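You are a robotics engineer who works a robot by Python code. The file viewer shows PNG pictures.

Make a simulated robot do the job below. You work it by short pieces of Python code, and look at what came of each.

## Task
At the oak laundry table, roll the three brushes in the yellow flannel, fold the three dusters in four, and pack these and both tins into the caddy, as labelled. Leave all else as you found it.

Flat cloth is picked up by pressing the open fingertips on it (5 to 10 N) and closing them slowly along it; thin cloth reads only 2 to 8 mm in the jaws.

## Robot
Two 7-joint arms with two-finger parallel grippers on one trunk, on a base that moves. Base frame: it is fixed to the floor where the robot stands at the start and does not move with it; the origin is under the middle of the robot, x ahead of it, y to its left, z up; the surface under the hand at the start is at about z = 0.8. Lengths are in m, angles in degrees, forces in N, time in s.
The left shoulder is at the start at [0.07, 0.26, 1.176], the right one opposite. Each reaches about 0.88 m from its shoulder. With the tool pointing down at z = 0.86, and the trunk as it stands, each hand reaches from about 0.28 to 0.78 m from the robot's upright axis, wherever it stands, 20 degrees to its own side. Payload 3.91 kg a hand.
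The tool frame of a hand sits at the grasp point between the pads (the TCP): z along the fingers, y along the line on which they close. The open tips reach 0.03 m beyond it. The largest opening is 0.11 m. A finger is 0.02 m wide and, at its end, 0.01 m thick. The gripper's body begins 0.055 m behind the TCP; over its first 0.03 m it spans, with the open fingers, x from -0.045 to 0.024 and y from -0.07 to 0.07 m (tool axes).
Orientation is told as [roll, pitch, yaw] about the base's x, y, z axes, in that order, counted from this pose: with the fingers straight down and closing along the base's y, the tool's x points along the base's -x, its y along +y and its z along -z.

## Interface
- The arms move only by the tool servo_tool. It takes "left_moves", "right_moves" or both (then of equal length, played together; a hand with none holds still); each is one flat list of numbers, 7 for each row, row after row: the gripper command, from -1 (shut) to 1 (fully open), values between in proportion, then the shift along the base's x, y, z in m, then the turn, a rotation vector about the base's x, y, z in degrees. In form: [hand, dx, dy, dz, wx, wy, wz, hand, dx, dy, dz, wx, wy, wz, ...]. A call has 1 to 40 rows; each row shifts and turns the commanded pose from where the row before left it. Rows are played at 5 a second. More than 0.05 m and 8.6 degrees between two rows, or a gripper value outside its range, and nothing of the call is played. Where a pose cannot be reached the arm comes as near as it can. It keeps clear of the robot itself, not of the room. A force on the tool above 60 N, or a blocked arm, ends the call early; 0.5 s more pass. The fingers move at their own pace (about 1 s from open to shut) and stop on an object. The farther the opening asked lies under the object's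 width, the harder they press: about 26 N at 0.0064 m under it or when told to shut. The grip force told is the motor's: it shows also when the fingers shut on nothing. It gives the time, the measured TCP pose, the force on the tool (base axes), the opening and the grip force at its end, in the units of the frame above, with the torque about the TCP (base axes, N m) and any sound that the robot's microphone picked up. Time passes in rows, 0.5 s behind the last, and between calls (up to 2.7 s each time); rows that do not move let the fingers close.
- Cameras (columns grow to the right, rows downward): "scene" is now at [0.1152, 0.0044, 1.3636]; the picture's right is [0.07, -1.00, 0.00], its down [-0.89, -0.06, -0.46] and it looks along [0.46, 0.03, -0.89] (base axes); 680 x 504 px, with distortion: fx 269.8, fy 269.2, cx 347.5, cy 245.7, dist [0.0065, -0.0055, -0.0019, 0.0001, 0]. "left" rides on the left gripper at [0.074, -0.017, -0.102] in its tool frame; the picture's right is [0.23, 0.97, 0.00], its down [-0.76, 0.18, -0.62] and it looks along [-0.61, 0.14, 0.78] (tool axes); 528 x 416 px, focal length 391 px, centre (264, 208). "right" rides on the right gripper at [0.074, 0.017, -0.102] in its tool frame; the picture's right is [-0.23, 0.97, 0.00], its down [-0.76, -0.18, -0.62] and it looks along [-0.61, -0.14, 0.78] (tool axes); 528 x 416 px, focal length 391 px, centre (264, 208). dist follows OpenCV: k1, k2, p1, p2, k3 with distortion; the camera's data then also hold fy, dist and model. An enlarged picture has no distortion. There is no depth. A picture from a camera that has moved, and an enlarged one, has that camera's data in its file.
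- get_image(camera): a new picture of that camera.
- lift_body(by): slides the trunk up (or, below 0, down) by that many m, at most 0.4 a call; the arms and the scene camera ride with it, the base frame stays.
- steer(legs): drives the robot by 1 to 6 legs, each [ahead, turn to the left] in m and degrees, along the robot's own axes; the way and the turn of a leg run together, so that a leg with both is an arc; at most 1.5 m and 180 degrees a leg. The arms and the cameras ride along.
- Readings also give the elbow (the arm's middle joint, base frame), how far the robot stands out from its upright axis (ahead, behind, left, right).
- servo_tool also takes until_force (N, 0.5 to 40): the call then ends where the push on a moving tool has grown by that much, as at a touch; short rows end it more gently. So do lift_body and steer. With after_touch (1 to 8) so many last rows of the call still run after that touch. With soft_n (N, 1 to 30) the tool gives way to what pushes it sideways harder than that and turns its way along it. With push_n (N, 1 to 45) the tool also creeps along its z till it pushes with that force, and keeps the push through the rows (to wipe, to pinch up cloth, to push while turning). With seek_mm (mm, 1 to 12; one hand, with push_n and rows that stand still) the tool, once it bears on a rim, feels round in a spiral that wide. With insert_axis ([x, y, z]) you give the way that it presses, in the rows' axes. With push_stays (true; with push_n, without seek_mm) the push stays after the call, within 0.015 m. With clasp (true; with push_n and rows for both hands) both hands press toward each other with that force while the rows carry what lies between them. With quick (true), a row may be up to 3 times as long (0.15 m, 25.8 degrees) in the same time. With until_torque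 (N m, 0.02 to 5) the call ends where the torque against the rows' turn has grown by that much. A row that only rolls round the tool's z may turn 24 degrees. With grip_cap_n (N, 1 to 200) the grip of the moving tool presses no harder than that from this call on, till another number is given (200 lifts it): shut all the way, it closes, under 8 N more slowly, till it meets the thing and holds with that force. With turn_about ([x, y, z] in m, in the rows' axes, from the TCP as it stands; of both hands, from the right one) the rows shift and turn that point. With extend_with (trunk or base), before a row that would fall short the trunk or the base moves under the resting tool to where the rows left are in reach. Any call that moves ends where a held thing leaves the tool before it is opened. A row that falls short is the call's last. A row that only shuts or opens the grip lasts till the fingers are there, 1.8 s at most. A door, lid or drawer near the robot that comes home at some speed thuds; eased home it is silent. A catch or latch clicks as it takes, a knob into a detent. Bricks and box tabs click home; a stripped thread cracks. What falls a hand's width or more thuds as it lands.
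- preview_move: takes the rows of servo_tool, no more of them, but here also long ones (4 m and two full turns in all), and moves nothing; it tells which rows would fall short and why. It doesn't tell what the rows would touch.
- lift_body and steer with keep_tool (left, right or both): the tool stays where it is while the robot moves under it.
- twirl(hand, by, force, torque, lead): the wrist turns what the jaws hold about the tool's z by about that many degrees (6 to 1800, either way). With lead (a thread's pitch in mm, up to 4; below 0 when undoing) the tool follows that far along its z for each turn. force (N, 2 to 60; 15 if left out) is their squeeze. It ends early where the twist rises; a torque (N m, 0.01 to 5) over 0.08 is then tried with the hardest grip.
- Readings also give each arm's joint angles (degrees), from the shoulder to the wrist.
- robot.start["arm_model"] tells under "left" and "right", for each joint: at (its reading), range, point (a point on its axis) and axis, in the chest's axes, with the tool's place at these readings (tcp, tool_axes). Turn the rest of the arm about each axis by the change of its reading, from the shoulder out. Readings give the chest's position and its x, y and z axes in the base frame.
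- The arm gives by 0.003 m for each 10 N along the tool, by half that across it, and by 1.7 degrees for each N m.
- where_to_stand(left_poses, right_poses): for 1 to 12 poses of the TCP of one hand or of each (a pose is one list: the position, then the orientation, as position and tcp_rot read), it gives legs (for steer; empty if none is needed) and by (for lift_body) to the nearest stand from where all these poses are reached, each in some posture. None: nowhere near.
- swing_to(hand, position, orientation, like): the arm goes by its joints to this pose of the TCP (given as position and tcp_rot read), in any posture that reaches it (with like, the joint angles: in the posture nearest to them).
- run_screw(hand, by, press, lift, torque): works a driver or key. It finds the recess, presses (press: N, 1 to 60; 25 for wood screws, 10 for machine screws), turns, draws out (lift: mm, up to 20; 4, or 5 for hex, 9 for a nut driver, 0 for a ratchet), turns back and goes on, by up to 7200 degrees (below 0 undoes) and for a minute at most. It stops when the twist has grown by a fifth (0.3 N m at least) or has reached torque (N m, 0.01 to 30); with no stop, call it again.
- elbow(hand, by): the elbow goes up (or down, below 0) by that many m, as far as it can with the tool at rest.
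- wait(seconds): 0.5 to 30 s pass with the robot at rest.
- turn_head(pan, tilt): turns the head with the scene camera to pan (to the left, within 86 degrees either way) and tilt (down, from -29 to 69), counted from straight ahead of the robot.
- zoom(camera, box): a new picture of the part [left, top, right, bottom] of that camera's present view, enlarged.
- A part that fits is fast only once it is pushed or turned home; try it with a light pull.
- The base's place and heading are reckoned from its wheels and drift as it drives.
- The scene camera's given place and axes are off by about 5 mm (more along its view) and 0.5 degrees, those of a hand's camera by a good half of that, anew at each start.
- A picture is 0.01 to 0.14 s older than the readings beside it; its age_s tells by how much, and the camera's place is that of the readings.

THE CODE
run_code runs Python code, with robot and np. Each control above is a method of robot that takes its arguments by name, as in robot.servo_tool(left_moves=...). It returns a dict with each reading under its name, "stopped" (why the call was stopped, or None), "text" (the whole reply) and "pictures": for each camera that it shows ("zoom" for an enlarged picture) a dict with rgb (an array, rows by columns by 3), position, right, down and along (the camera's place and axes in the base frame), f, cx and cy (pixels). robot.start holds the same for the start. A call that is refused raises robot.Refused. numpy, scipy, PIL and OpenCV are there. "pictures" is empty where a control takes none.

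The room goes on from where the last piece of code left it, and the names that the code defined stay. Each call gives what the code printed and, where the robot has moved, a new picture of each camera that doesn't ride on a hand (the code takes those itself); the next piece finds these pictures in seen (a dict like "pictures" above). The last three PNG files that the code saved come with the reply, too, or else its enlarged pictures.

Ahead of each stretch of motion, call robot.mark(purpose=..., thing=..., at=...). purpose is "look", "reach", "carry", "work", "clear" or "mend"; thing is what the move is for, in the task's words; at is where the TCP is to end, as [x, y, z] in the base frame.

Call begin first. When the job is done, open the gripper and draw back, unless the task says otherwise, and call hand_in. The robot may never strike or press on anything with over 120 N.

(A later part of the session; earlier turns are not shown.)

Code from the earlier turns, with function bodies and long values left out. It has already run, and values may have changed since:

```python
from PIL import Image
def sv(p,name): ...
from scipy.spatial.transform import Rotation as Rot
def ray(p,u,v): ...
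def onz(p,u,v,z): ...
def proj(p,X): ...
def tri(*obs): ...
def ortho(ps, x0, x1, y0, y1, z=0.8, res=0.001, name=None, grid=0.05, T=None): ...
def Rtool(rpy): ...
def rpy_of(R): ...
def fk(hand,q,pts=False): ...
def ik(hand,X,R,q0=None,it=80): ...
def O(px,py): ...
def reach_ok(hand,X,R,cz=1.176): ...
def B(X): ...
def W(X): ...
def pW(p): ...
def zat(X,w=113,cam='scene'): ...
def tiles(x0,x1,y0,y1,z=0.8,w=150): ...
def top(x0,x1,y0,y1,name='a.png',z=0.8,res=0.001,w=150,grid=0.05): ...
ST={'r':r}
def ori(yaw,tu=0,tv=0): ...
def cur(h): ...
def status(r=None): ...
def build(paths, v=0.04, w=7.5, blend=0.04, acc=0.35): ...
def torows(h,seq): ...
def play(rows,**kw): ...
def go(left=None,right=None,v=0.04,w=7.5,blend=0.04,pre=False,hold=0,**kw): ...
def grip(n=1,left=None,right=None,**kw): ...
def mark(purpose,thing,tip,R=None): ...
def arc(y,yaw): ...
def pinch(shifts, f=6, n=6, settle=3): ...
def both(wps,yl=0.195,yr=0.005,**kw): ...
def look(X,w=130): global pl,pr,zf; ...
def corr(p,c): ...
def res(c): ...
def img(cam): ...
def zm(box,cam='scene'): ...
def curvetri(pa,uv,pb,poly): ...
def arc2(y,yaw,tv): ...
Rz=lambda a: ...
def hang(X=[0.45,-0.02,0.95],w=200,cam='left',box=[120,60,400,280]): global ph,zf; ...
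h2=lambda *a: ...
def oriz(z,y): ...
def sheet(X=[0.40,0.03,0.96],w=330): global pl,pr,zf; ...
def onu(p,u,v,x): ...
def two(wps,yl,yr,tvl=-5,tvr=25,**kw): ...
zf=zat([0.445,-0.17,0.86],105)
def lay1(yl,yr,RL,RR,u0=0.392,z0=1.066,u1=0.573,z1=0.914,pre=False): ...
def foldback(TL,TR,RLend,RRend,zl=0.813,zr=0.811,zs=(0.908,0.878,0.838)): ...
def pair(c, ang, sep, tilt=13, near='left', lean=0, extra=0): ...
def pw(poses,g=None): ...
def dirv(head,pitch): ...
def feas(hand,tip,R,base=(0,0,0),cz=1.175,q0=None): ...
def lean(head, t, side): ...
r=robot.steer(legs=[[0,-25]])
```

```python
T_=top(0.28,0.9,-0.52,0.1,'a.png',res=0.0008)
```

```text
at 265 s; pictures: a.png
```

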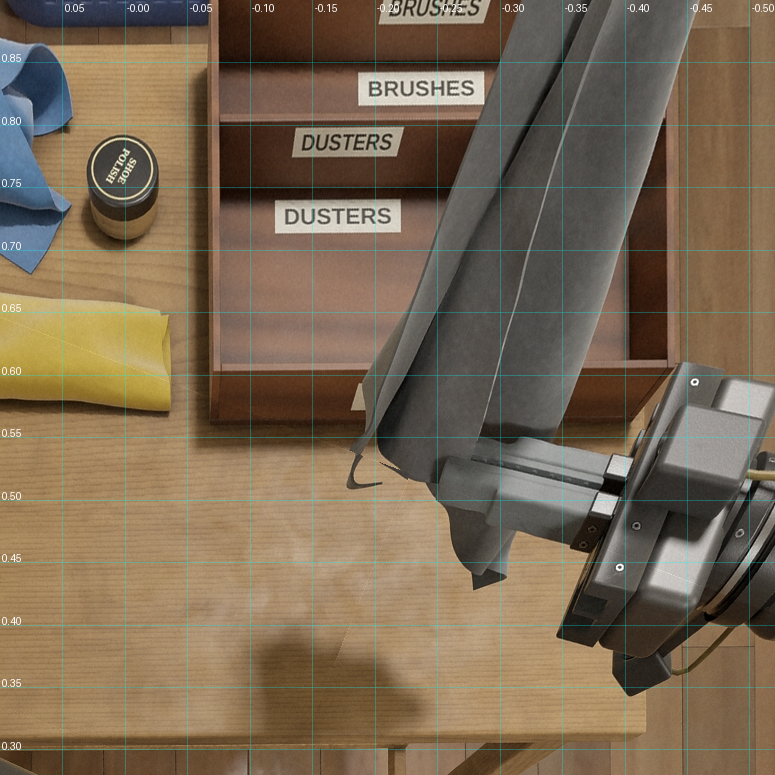

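```python
RL=ori(-90,0,8);RR=ori(90,0,-2)
L=[([0.39,-0.175,1.17],ori(-100,0,8),0),([0.372,-0.195,1.078],RL,0)]
Rr=[([0.372,-0.34,1.06],ori(80,0,35),0),([0.372,-0.431,1.078],RR,0)]
go(left=L,right=Rr,pre=True)
```

```text
13 rows: every row is in reach
at 268 s; pictures: scene
```

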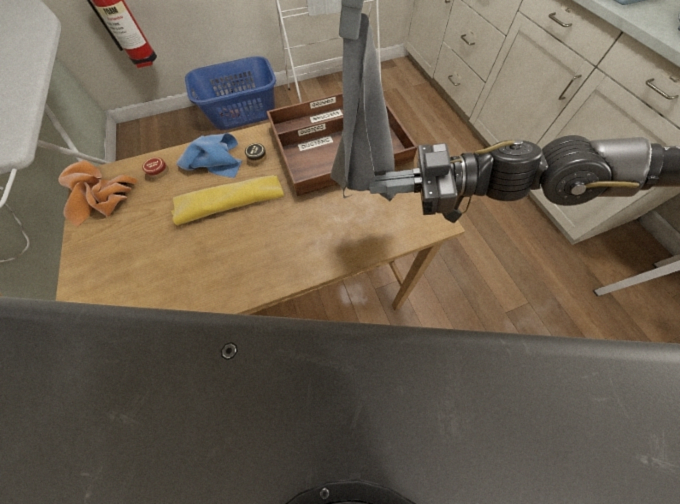

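```python
mark('work','grey duster',[0.372,-0.195,1.078],RL)
r=go(left=L,right=Rr,v=0.03,hold=2)
status()
```

```text
t 270.8 stopped None chest z 1.176
left tip [ 0.3723 -0.1943  1.0775] rpy [  0.1   8.1 -90.2] F [ 0.7 -0.8  0.4] gap 0.0019 grip 26.3 q [134.5, -8.9, -110.2, 95.0, -65.9, 46.3, 126.4]
right tip [ 0.3722 -0.4306  1.0786] rpy [ 0.1  2.  90. ] F [-0.2  0.2  0.1] gap 0.0017 grip 25.6 q [136.9, 23.5, -129.2, 103.1, -65.7, 36.1, 47.8]
  > left joints allow a turn about the tool's z of: [170.0, -50.0]
  > right joints allow a turn about the tool's z of: [120.0, -220.0]
at 271 s; pictures: scene
```

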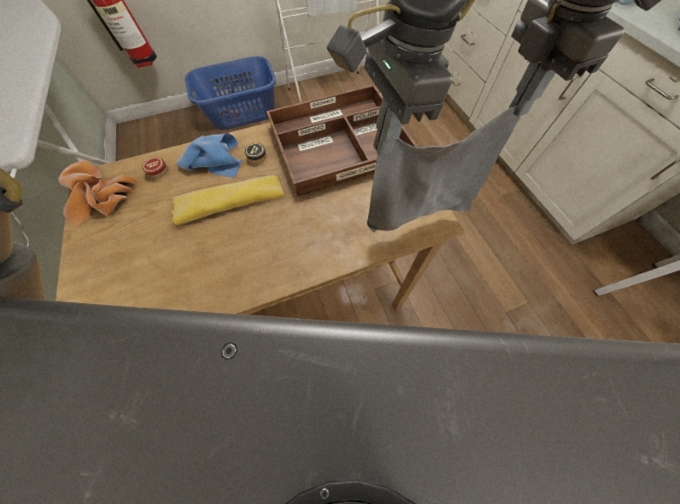

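```python
sheet([0.38,-0.31,0.96],300)
```

```text
at 273 s; pictures: a.png, b.png
```

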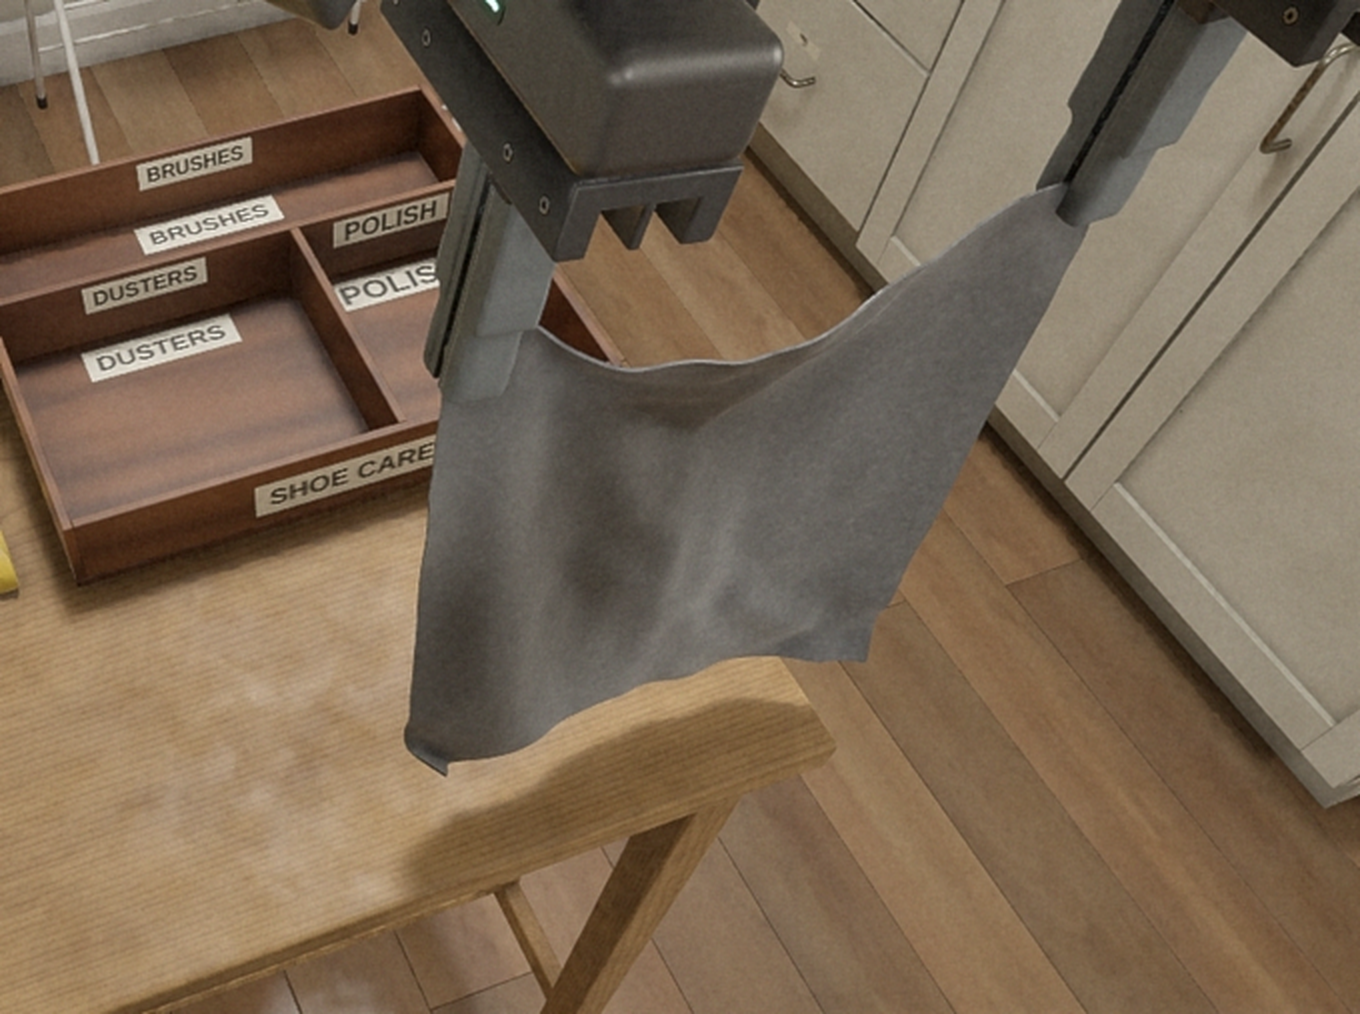

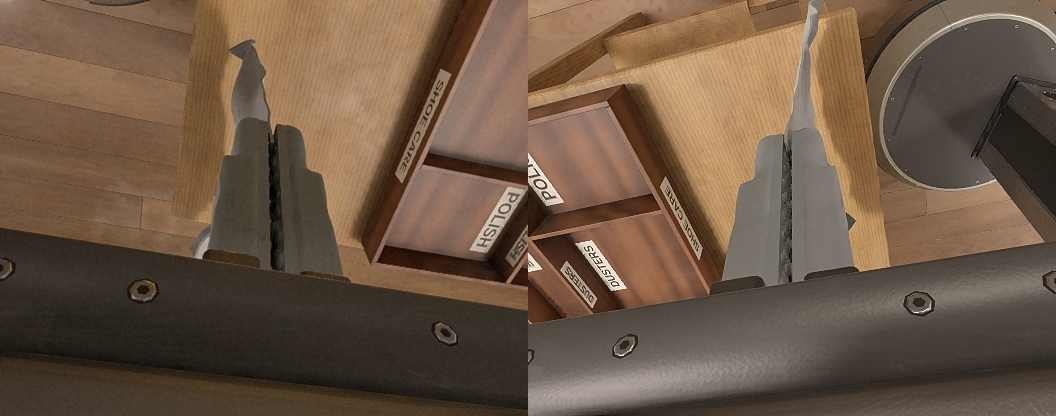

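```python
for uv in[(866,660),(760,657),(600,703),(410,745),(446,774)]:print(onu(zf,uv[0]/2,uv[1]/2,0.372))
print(onz(zf,835/2,744/2,0.8),onz(zf,780/2,660/2,0.8))
lay1(-0.191,-0.431,RL,RR,u0=0.375,z0=1.058,u1=0.553,z1=0.908,pre=True)
```

```text
[ 0.372  -0.4861  0.7647]
[ 0.372  -0.3978  0.8134]
[ 0.372  -0.3     0.8222]
[ 0.372  -0.1914  0.8448]
[ 0.372  -0.2151  0.8007]
[ 0.3157 -0.4152  0.8   ] [ 0.3729 -0.4158  0.8   ]
17 rows: every row is in reach
at 273 s; pictures: scene
```

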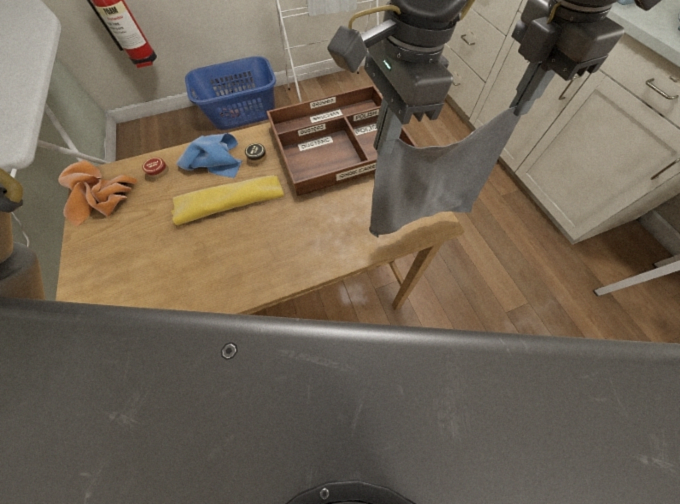

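```python
mark('work','grey duster',[0.553,-0.191,0.908],RL)
r=lay1(-0.191,-0.431,RL,RR,u0=0.375,z0=1.058,u1=0.553,z1=0.908)
status()
```

```text
t 276.4 stopped None chest z 1.1756
left tip [ 0.5527 -0.1907  0.9087] rpy [  0.1   8.1 -89.8] F [ 0.5 -0.7  0.3] gap 0.0019 grip 26.0 q [109.9, -9.0, -130.6, 67.7, -64.6, 35.6, 99.3]
right tip [ 0.5526 -0.4304  0.9076] rpy [-0.1  2.  89.9] F [-0.1  0.5  0.3] gap 0.0017 grip 25.6 q [103.3, -0.5, -132.1, 46.2, -67.4, 36.3, 24.9]
  > left joints allow a turn about the tool's z of: [280.0, -80.0]
  > right joints allow a turn about the tool's z of: [160.0, -210.0]
at 277 s; pictures: scene
```

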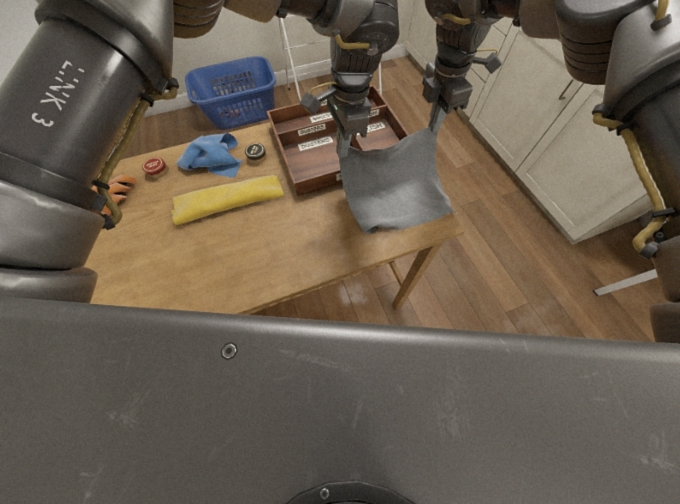

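```python
zf=zat([0.46,-0.31,0.82],190);Image.fromarray(zf['rgb']).resize((1360,1014),Image.LANCZOS).save('a.png')
ortho(zf,0.32,0.62,-0.50,-0.12,z=0.802,res=0.0005,name='b.png',grid=0.02)
```

```text
at 277 s; pictures: a.png, b.png
```

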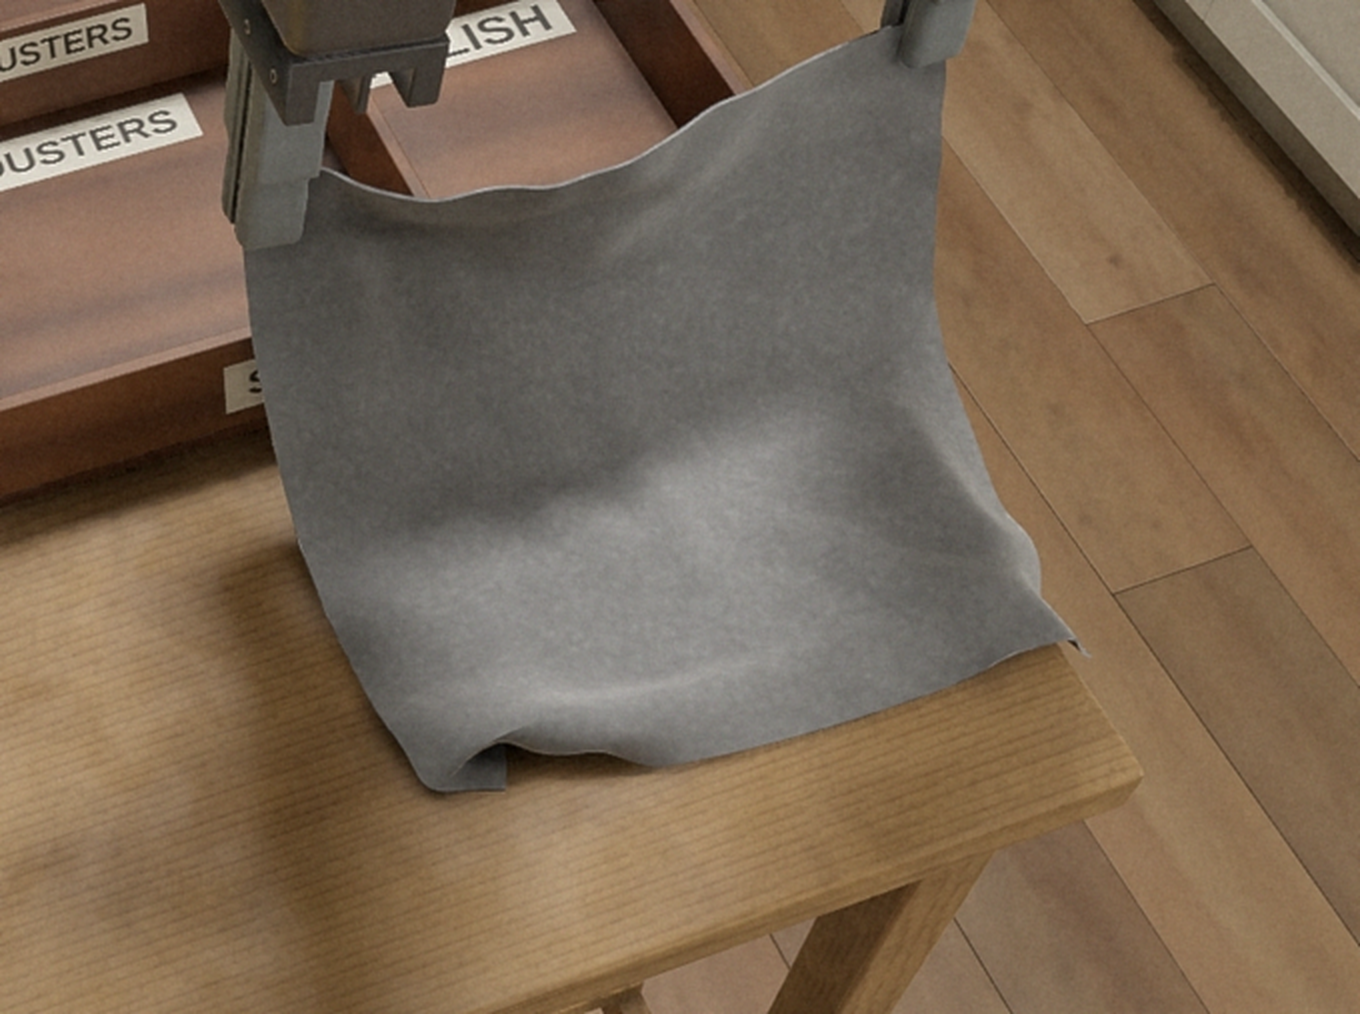

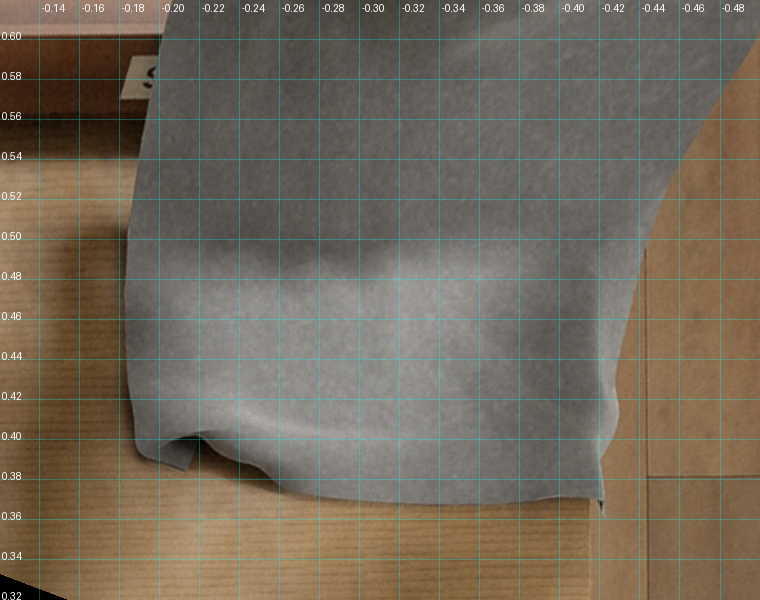

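```python
pr=img('right');Image.fromarray(pr['rgb']).resize((1056,832),Image.LANCZOS).save('a.png')
pl=img('left');Image.fromarray(pl['rgb']).resize((1056,832),Image.LANCZOS).save('b.png')
z2=zat([0.40,-0.42,0.80],60);Image.fromarray(z2['rgb']).resize((1360,1014),Image.LANCZOS).save('c.png')
```

```text
at 277 s; pictures: a.png, b.png, c.png
```

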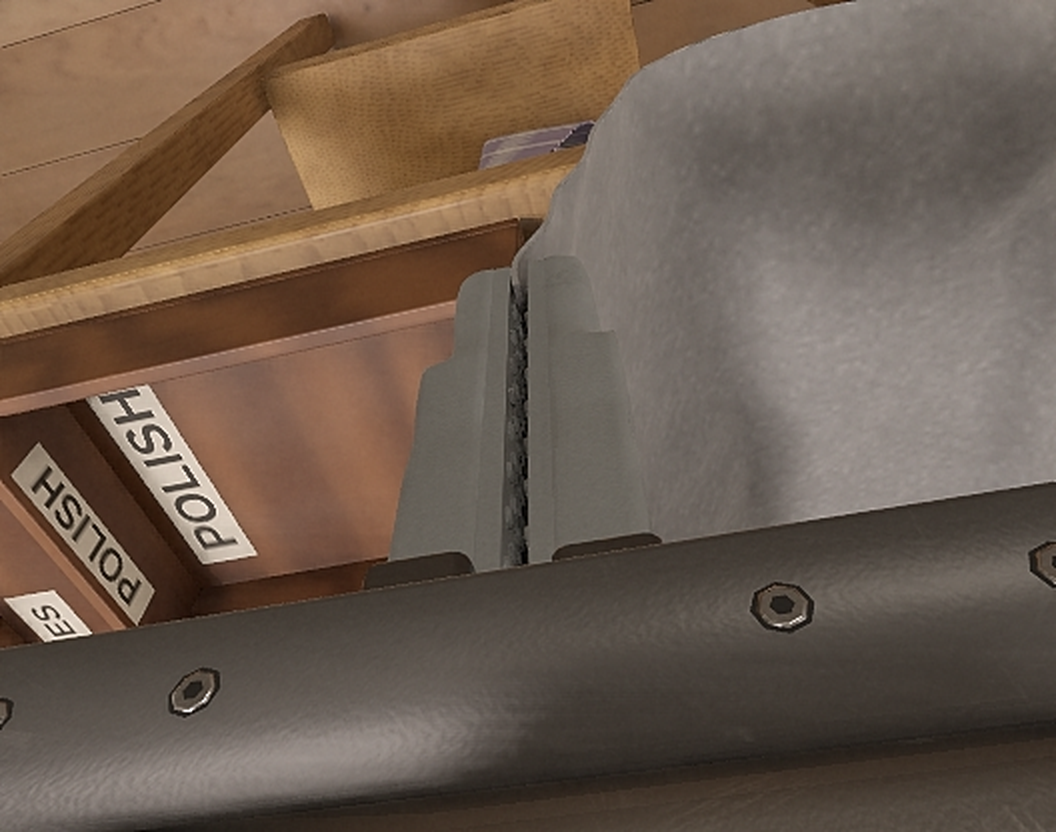

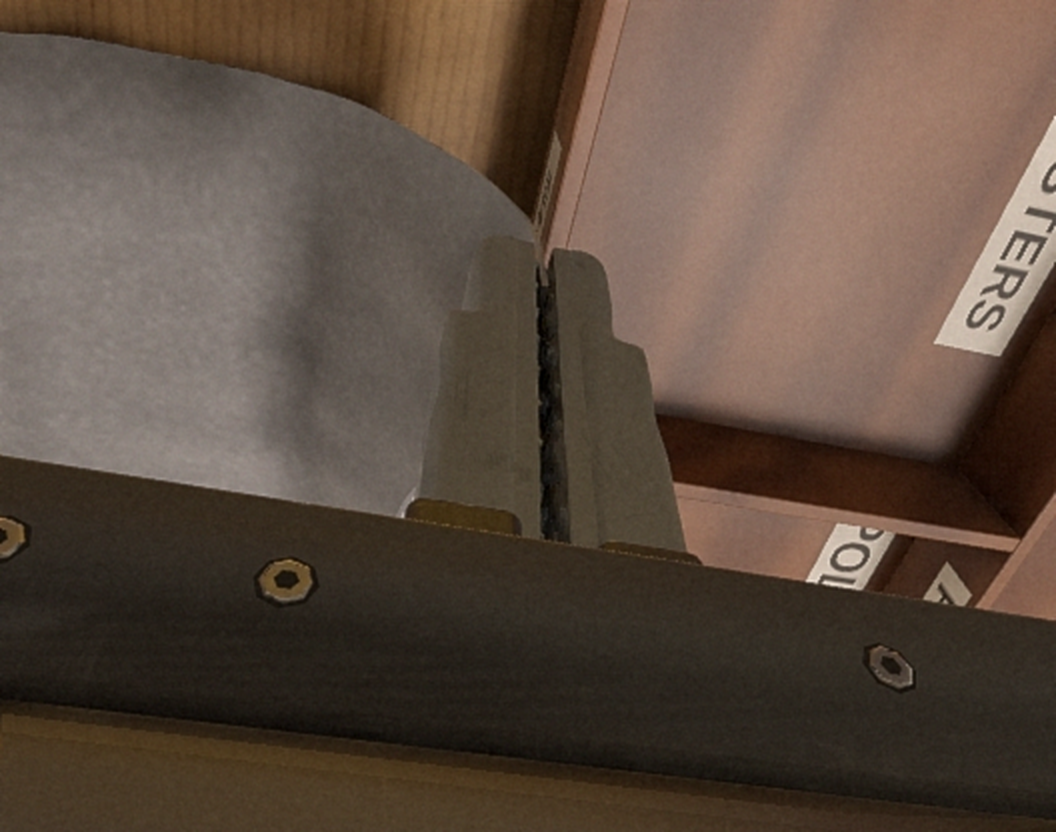

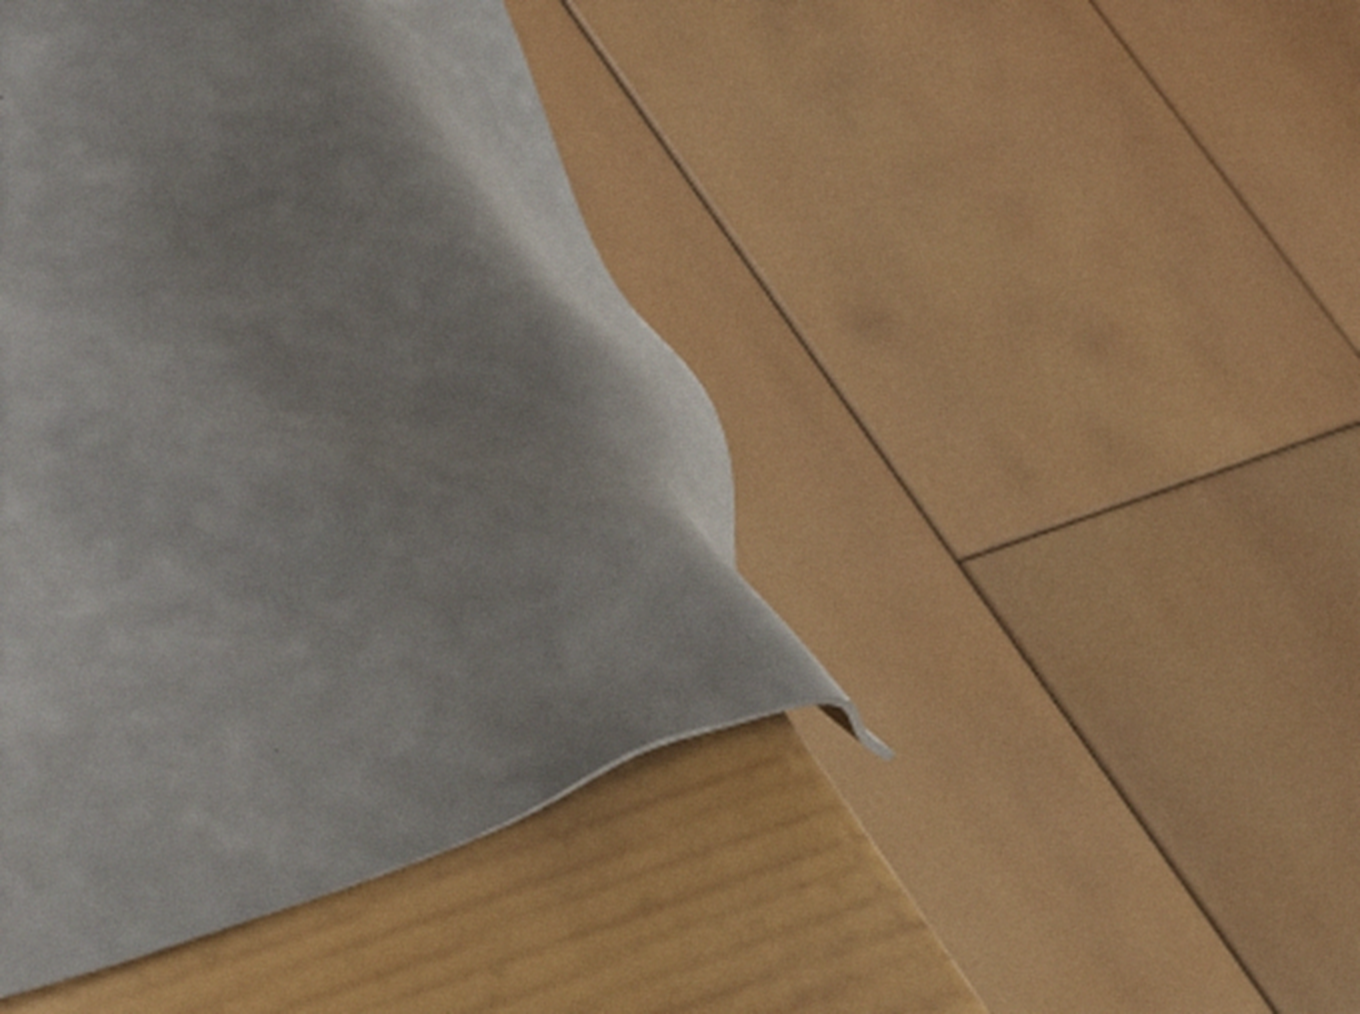

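```python
RLe=lean(-15,28,-90);RRe=lean(-3,30,90)
Lw,Rw=foldback((0.388,-0.192),(0.380,-0.431),RLe,RRe,zl=0.817,zr=0.809,zs=(0.902,0.874,0.838))
go(left=Lw,right=Rw,v=0.018,blend=0.03,pre=True)
go(left=Lw+[([0.368,-0.175,0.817],RLe,0.018),([0.372,-0.14,0.87],RLe,0.02)],right=Rw+[([0.36,-0.445,0.809],RRe,0.018),([0.37,-0.48,0.84],RRe,0.03)],v=0.018,blend=0.03,pre=True)
```

```text
14 rows: every row is in reach
19 rows: every row is in reach
at 277 s; pictures: scene
```

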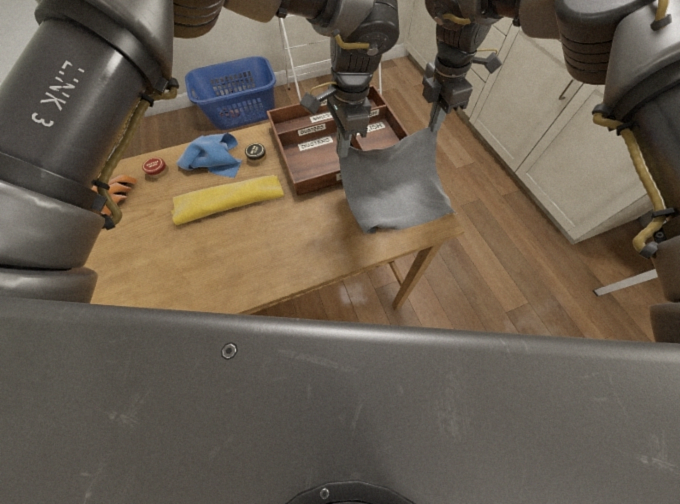

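```python
mark('work','grey duster',[0.388,-0.192,0.817],RLe)
r=go(left=Lw,right=Rw,v=0.018,blend=0.03,hold=1)
status()
zf=zat([0.44,-0.31,0.82],190);Image.fromarray(zf['rgb']).resize((1360,1014),Image.LANCZOS).save('a.png')
pl=img('left');pr=img('right');Image.fromarray(np.hstack([pl['rgb'],pr['rgb']])).save('b.png')
```

```text
t 279.8 stopped None chest z 1.1769
left tip [ 0.3886 -0.1922  0.8169] rpy [  27.9   -0.5 -105.1] F [ 0.3 -0.4  0.5] gap 0.0019 grip 26.0 q [101.9, -20.7, -123.5, 112.3, -72.5, -21.3, 142.7]
right tip [ 0.3804 -0.4312  0.8086] rpy [-29.8   0.3  87.3] F [ 0.7 -0.1  0.9] gap 0.0017 grip 26.0 q [92.7, 44.1, -120.2, 120.7, -42.3, -34.5, 42.5]
  > left joints allow a turn about the tool's z of: [310.0, -30.0]
  > right joints allow a turn about the tool's z of: [130.0, -220.0]
at 280 s; pictures: scene, a.png, b.png
```

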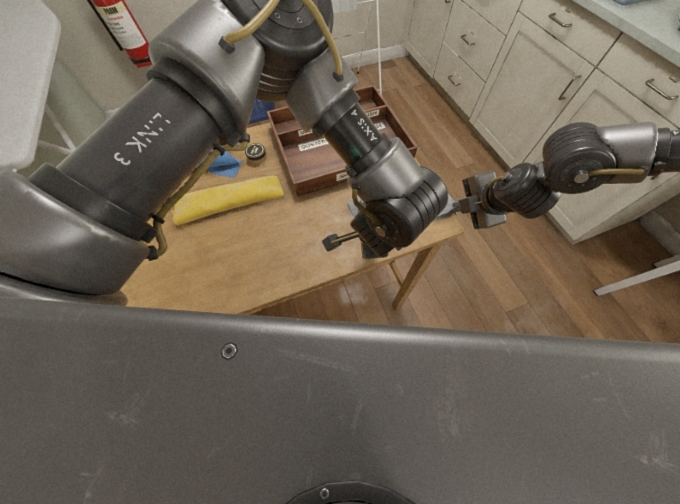

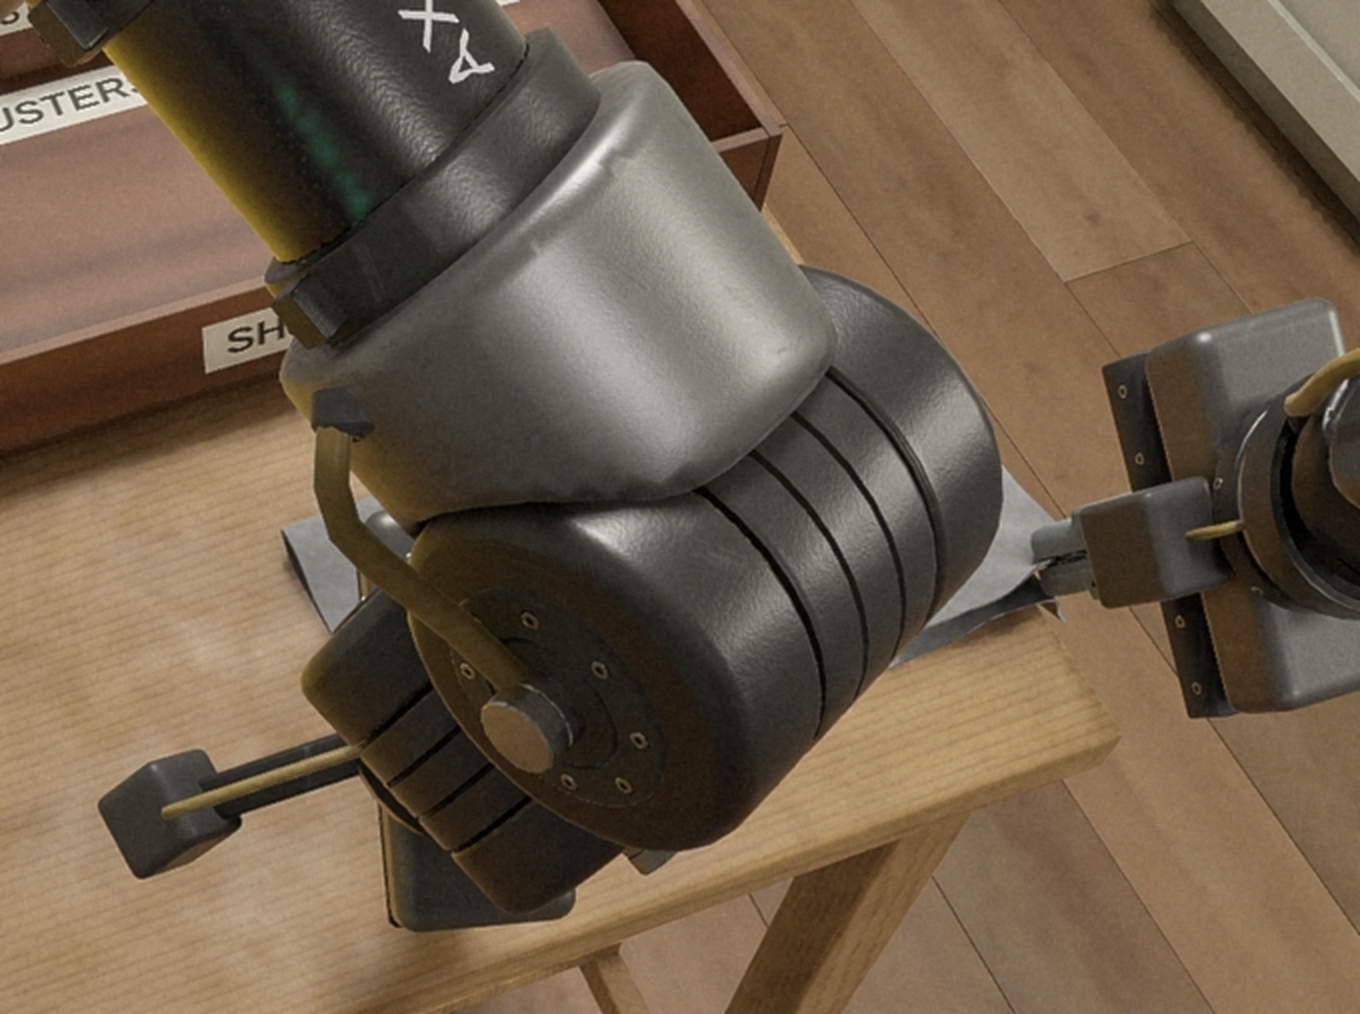

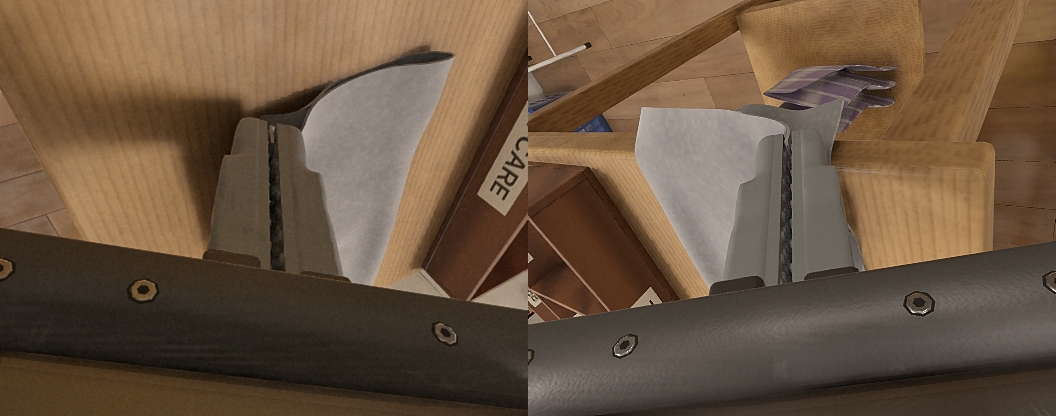

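```python
for yaw in(0,180):
    Rs=ori(yaw,0,65)
    print(yaw);go(right=[([0.36,-0.45,0.809],RRe,0.018),([0.39,-0.49,0.812],Rot.from_rotvec(0.4*Rot.from_matrix(Rs@RRe.T).as_rotvec()).as_matrix()@RRe,0.03),([0.435,-0.475,0.80],Rs,0.04),([0.435,-0.425,0.797],Rs,0.04),([0.435,-0.38,0.95],Rs,0),([0.435,-0.44,1.05],ori(yaw,0,10),0)],pre=True)
```

```text
0
30 rows: every row is in reach
180
27 rows: every row is in reach
at 280 s; pictures: scene
```

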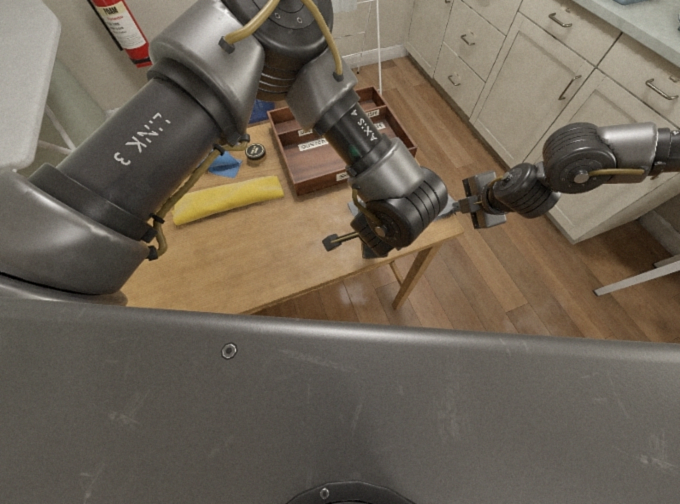

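```python
s=img('scene')
for uv in[(575,241),(470,122),(407,55),(597,292)]:print(onz(s,*uv,0.0))
Rs=ori(180,0,62)
Rm=Rot.from_rotvec(0.35*Rot.from_matrix(Rs@RRe.T).as_rotvec()).as_matrix()@RRe
L=[([0.384,-0.190,0.817],RLe,0.018,0.002),([0.366,-0.174,0.817],RLe,0.018,0.008),([0.375,-0.135,0.865],RLe,0.02),([0.43,0.0,0.98],ori(-90,0,-35),0.034)]
Rr=[([0.376,-0.433,0.809],RRe,0.018,0.002),([0.358,-0.452,0.809],RRe,0.018,0.008),([0.385,-0.495,0.812],Rm,0.03),([0.437,-0.478,0.803],Rs,0.04)]
go(left=L,right=Rr,blend=0.015,pre=True)
```

```text
[ 0.3363 -1.4972  0.    ]
[ 1.4135 -1.4882  0.    ]
[ 2.374  -1.4467  0.    ]
[ 0.0549 -1.3899  0.    ]
21 rows: left hand would fall short: row 17, 18, 19, 20, 21 (row 17: joint 3, 4 at its end (1 is at the shoulder); short by 0.024 m and 5.0 degrees; the last pose is in reach with the trunk moved by 0.05 m; with extend_with the robot looks for a place from which the rows are in reach)
at 280 s; pictures: scene
```

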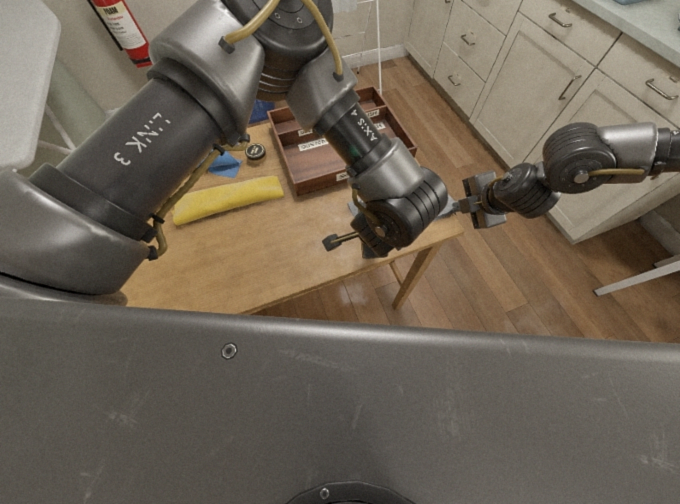

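```python
L[-1]=([0.50,-0.02,0.94],ori(-95,0,-20),0.034)
L[-2]=([0.385,-0.14,0.865],lean(-15,20,-90),0.02)
go(left=L,right=Rr,blend=0.015,pre=True)
```

```text
21 rows: every row is in reach
at 280 s; pictures: scene
```

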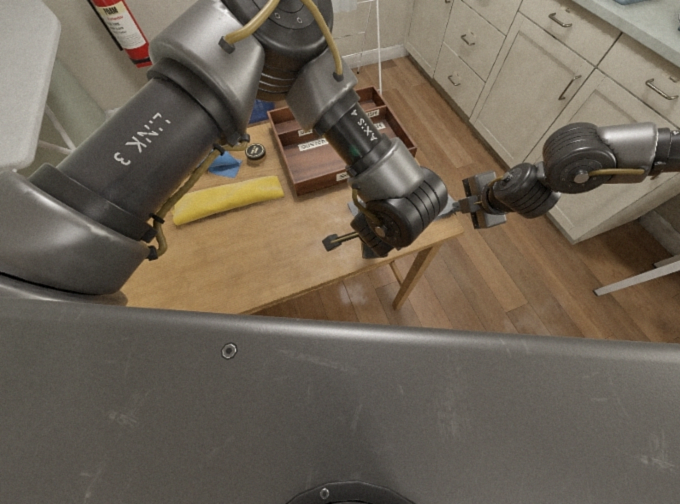

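```python
mark('reach','grey duster',[0.437,-0.478,0.803],Rs)
r=go(left=L,right=Rr,blend=0.015,hold=1)
status()
```

```text
t 284.8 stopped None chest z 1.1764
left tip [ 0.4992 -0.0201  0.9402] rpy [  1.7 -19.7 -95.4] F [-0.3  0.5 -1.5] gap 0.0348 grip 0.1 q [112.4, 42.7, -113.4, 127.1, -55.1, 2.4, 103.4]
right tip [ 0.4366 -0.4773  0.8036] rpy [-62.3  -0.2 179.9] F [-0.7 -0.1 -0.2] gap 0.0386 grip 0.1 q [73.9, 22.5, -130.5, 24.5, -6.1, 96.5, -47.1]
  > left joints allow a turn about the tool's z of: [270.0, -70.0]
  > right joints allow a turn about the tool's z of: [200.0, -140.0]
at 285 s; pictures: scene
```

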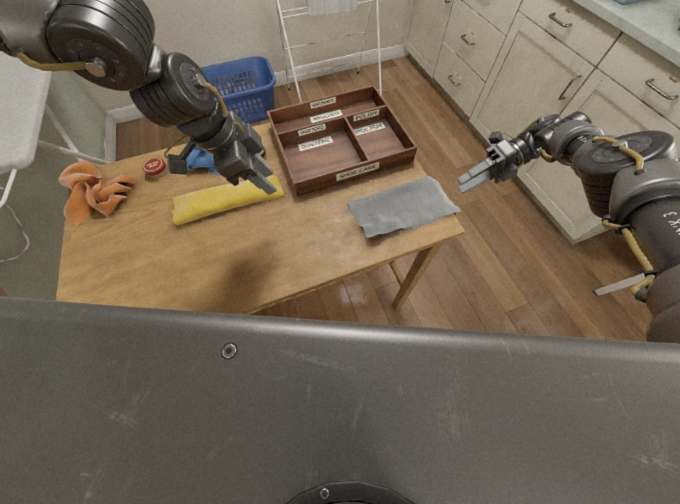

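```python
zf=zat([0.44,-0.33,0.80],170);Image.fromarray(zf['rgb']).resize((1360,1014),Image.LANCZOS).save('a.png')
ortho(zf,0.32,0.58,-0.50,-0.14,z=0.803,res=0.0005,name='b.png',grid=0.02)
pr=img('right');Image.fromarray(pr['rgb']).resize((1056,832),Image.LANCZOS).save('c.png')
```

```text
at 285 s; pictures: a.png, b.png, c.png
```

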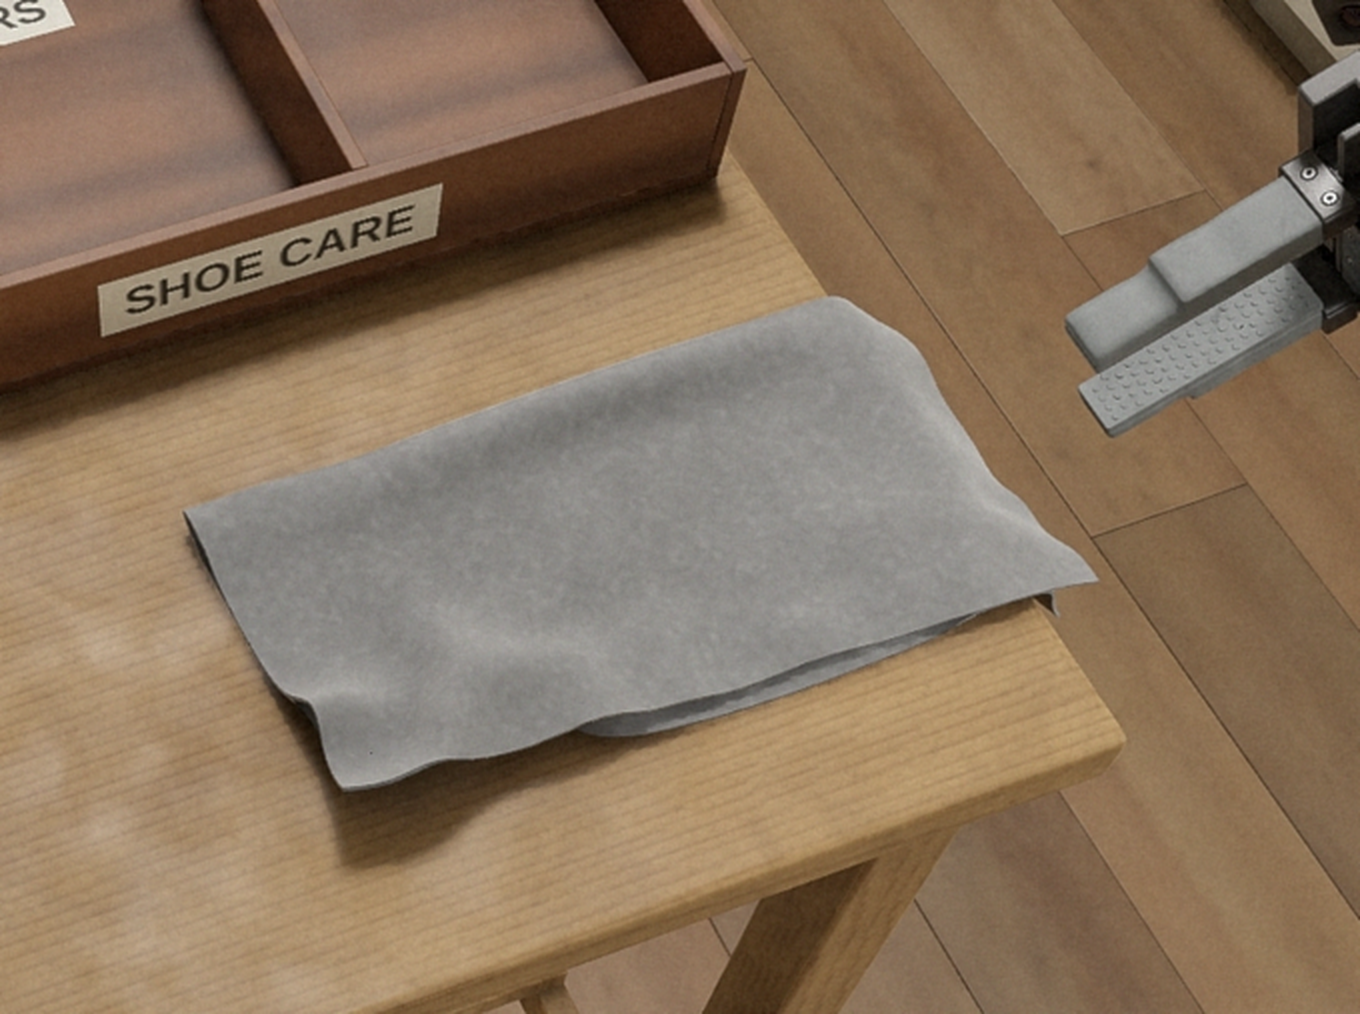

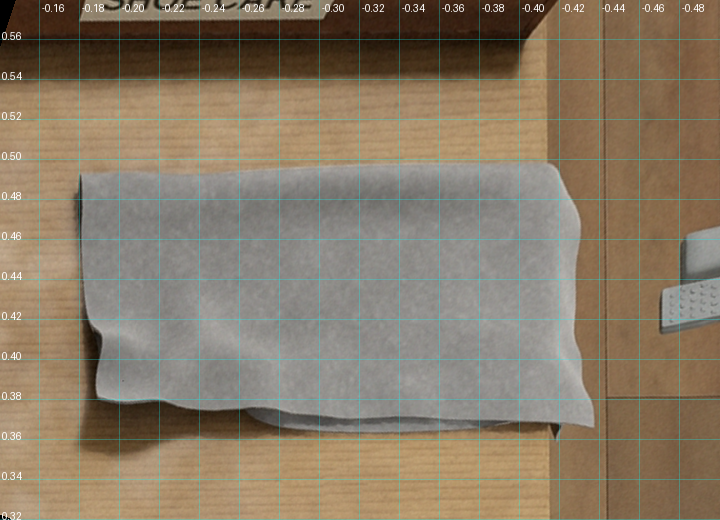

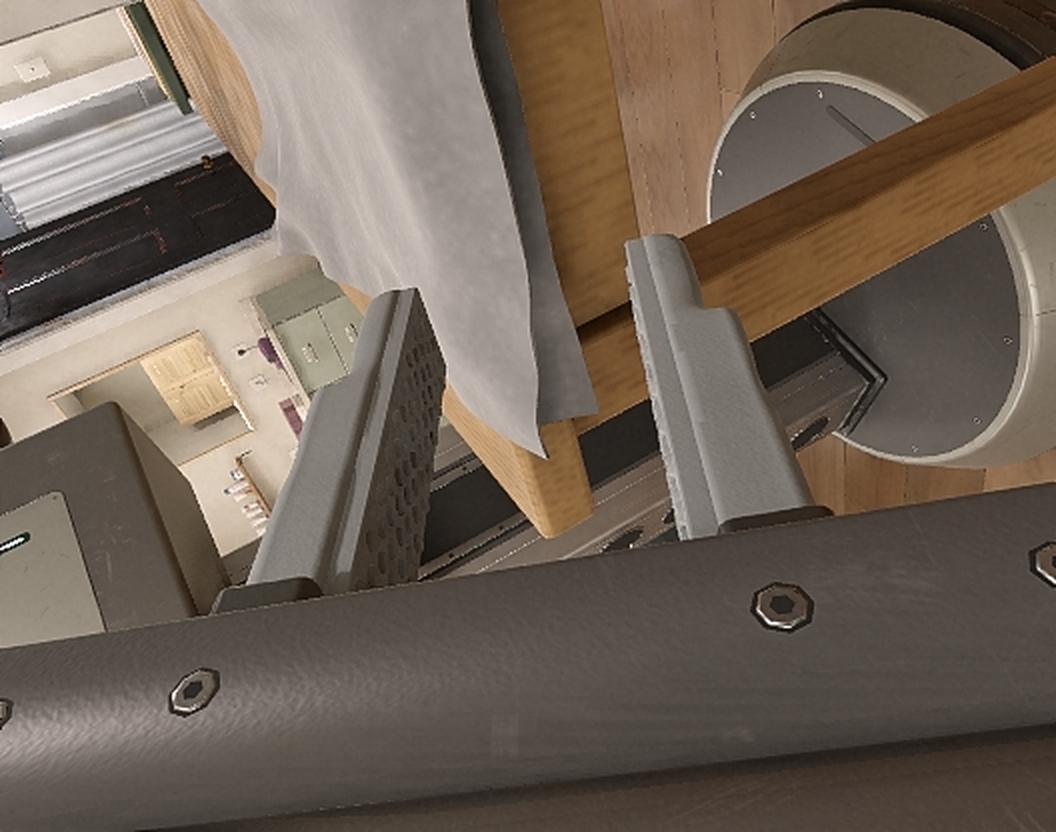

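```python
topE=np.array([(468,0),(485,80),(510,190),(527,270),(537,380),(537,420),(546,458)])/2
lowE=np.array([(497,0),(515,100),(535,180),(550,250),(575,330),(597,413)])/2
print(tri((zf,1098/2,579/2),(pr,546/2,458/2)),tri((zf,1057/2,615/2),(pr,597/2,413/2)))
for uv in[(1050,530),(1020,500),(990,470),(960,425),(935,380),(918,345)]:print(uv,curvetri(zf,np.array(uv)/2,pr,topE))
for q in topE:print('top',[onu(pr,*q,u).round(3) for u in(0.435,)], end=' ')
print()
for q in lowE:
    o,d=ray(pr,*q);print('low',[(o+d*(y-o[1])/d[1]).round(3) for y in(-0.425,-0.432)])
for q in topE:
    o,d=ray(pr,*q);print('top',[(o+d*(y-o[1])/d[1]).round(3) for y in(-0.432,-0.44)])
for q in np.array([(600,0),(625,150),(638,235)])/2:
    o,d=ray(pr,*q);print('table underside',(o+d*(-0.416-o[1])/d[1]).round(3))
```

```text
(array([ 0.3673, -0.4419,  0.7983]), [0.0024, 0.0024]) (array([ 0.3691, -0.4368,  0.7779]), [0.0027, 0.0027])
(1050, 530) (array([ 0.3934, -0.4399,  0.7928]), np.float64(0.0001))
(1020, 500) (array([ 0.4086, -0.4391,  0.79  ]), np.float64(0.0004))
(990, 470) (array([ 0.4243, -0.438 ,  0.7874]), np.float64(0.0))
(960, 425) (array([ 0.4447, -0.4386,  0.7867]), np.float64(0.0002))
(935, 380) (array([ 0.4645, -0.4404,  0.7867]), np.float64(0.0003))
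(918, 345) (array([ 0.4796, -0.4424,  0.7869]), np.float64(0.0))
top [array([ 0.435, -0.182,  0.684])] top [array([ 0.435, -0.328,  0.743])] top [array([ 0.435, -0.426,  0.782])] top [array([ 0.435, -0.467,  0.799])] top [array([ 0.435, -0.502,  0.815])] top [array([ 0.435, -0.512,  0.82 ])] top [array([ 0.435, -0.52 ,  0.823])] 
low [array([ 0.476, -0.425,  0.773]), array([ 0.477, -0.432,  0.776])]
low [array([ 0.454, -0.425,  0.775]), array([ 0.457, -0.432,  0.778])]
low [array([ 0.434, -0.425,  0.774]), array([ 0.437, -0.432,  0.777])]
low [array([ 0.414, -0.425,  0.775]), array([ 0.418, -0.432,  0.778])]
low [array([ 0.387, -0.425,  0.773]), array([ 0.392, -0.432,  0.776])]
low [array([ 0.355, -0.425,  0.772]), array([ 0.361, -0.432,  0.775])]
top [array([ 0.479, -0.432,  0.783]), array([ 0.481, -0.44 ,  0.786])]
top [array([ 0.463, -0.432,  0.784]), array([ 0.465, -0.44 ,  0.787])]
top [array([ 0.437, -0.432,  0.784]), array([ 0.441, -0.44 ,  0.787])]
top [array([ 0.416, -0.432,  0.785]), array([ 0.42 , -0.44 ,  0.788])]
top [array([ 0.383, -0.432,  0.791]), array([ 0.389, -0.44 ,  0.794])]
top [array([ 0.37 , -0.432,  0.794]), array([ 0.376, -0.44 ,  0.797])]
top [array([ 0.355, -0.432,  0.795]), array([ 0.362, -0.44 ,  0.797])]
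table underside [ 0.466 -0.416  0.742]
table underside [ 0.428 -0.416  0.742]
table underside [ 0.402 -0.416  0.742]
at 285 s; pictures: none, as the robot has not moved
```

```python
Rs=ori(180,0,82)
go(right=[([0.432,-0.462,0.786],Rs,0.05),([0.432,-0.4205,0.788],Rs,0.05,0.015),([0.432,-0.4200,0.801],Rs,0.0,0.004)],pre=True)
for hd in(-25,-10,0):print(hd,feas('right',[0.432,-0.462,0.786],Rs,(0,0,hd),q0=ST['r']['right_joint angles']))
```

```text
10 rows: right hand would fall short: row 2, 3 (row 2: the arm is stretched; short by 0.01 m and 7.0 degrees; the last pose is in reach with the trunk moved by -0.15 m; with extend_with the robot looks for a place from which the rows are in reach)
-25 (array([  63.,   22., -113.,   18.,    0.,  108.,  -40.]), np.float64(0.0332))
-10 (array([  59.,   41., -110.,   29.,   -7.,  106.,  -53.]), np.float64(0.0003))
0 (array([  52.,   59., -102.,   45.,   -7.,   99.,  -55.]), np.float64(0.0001))
at 285 s; pictures: scene
```

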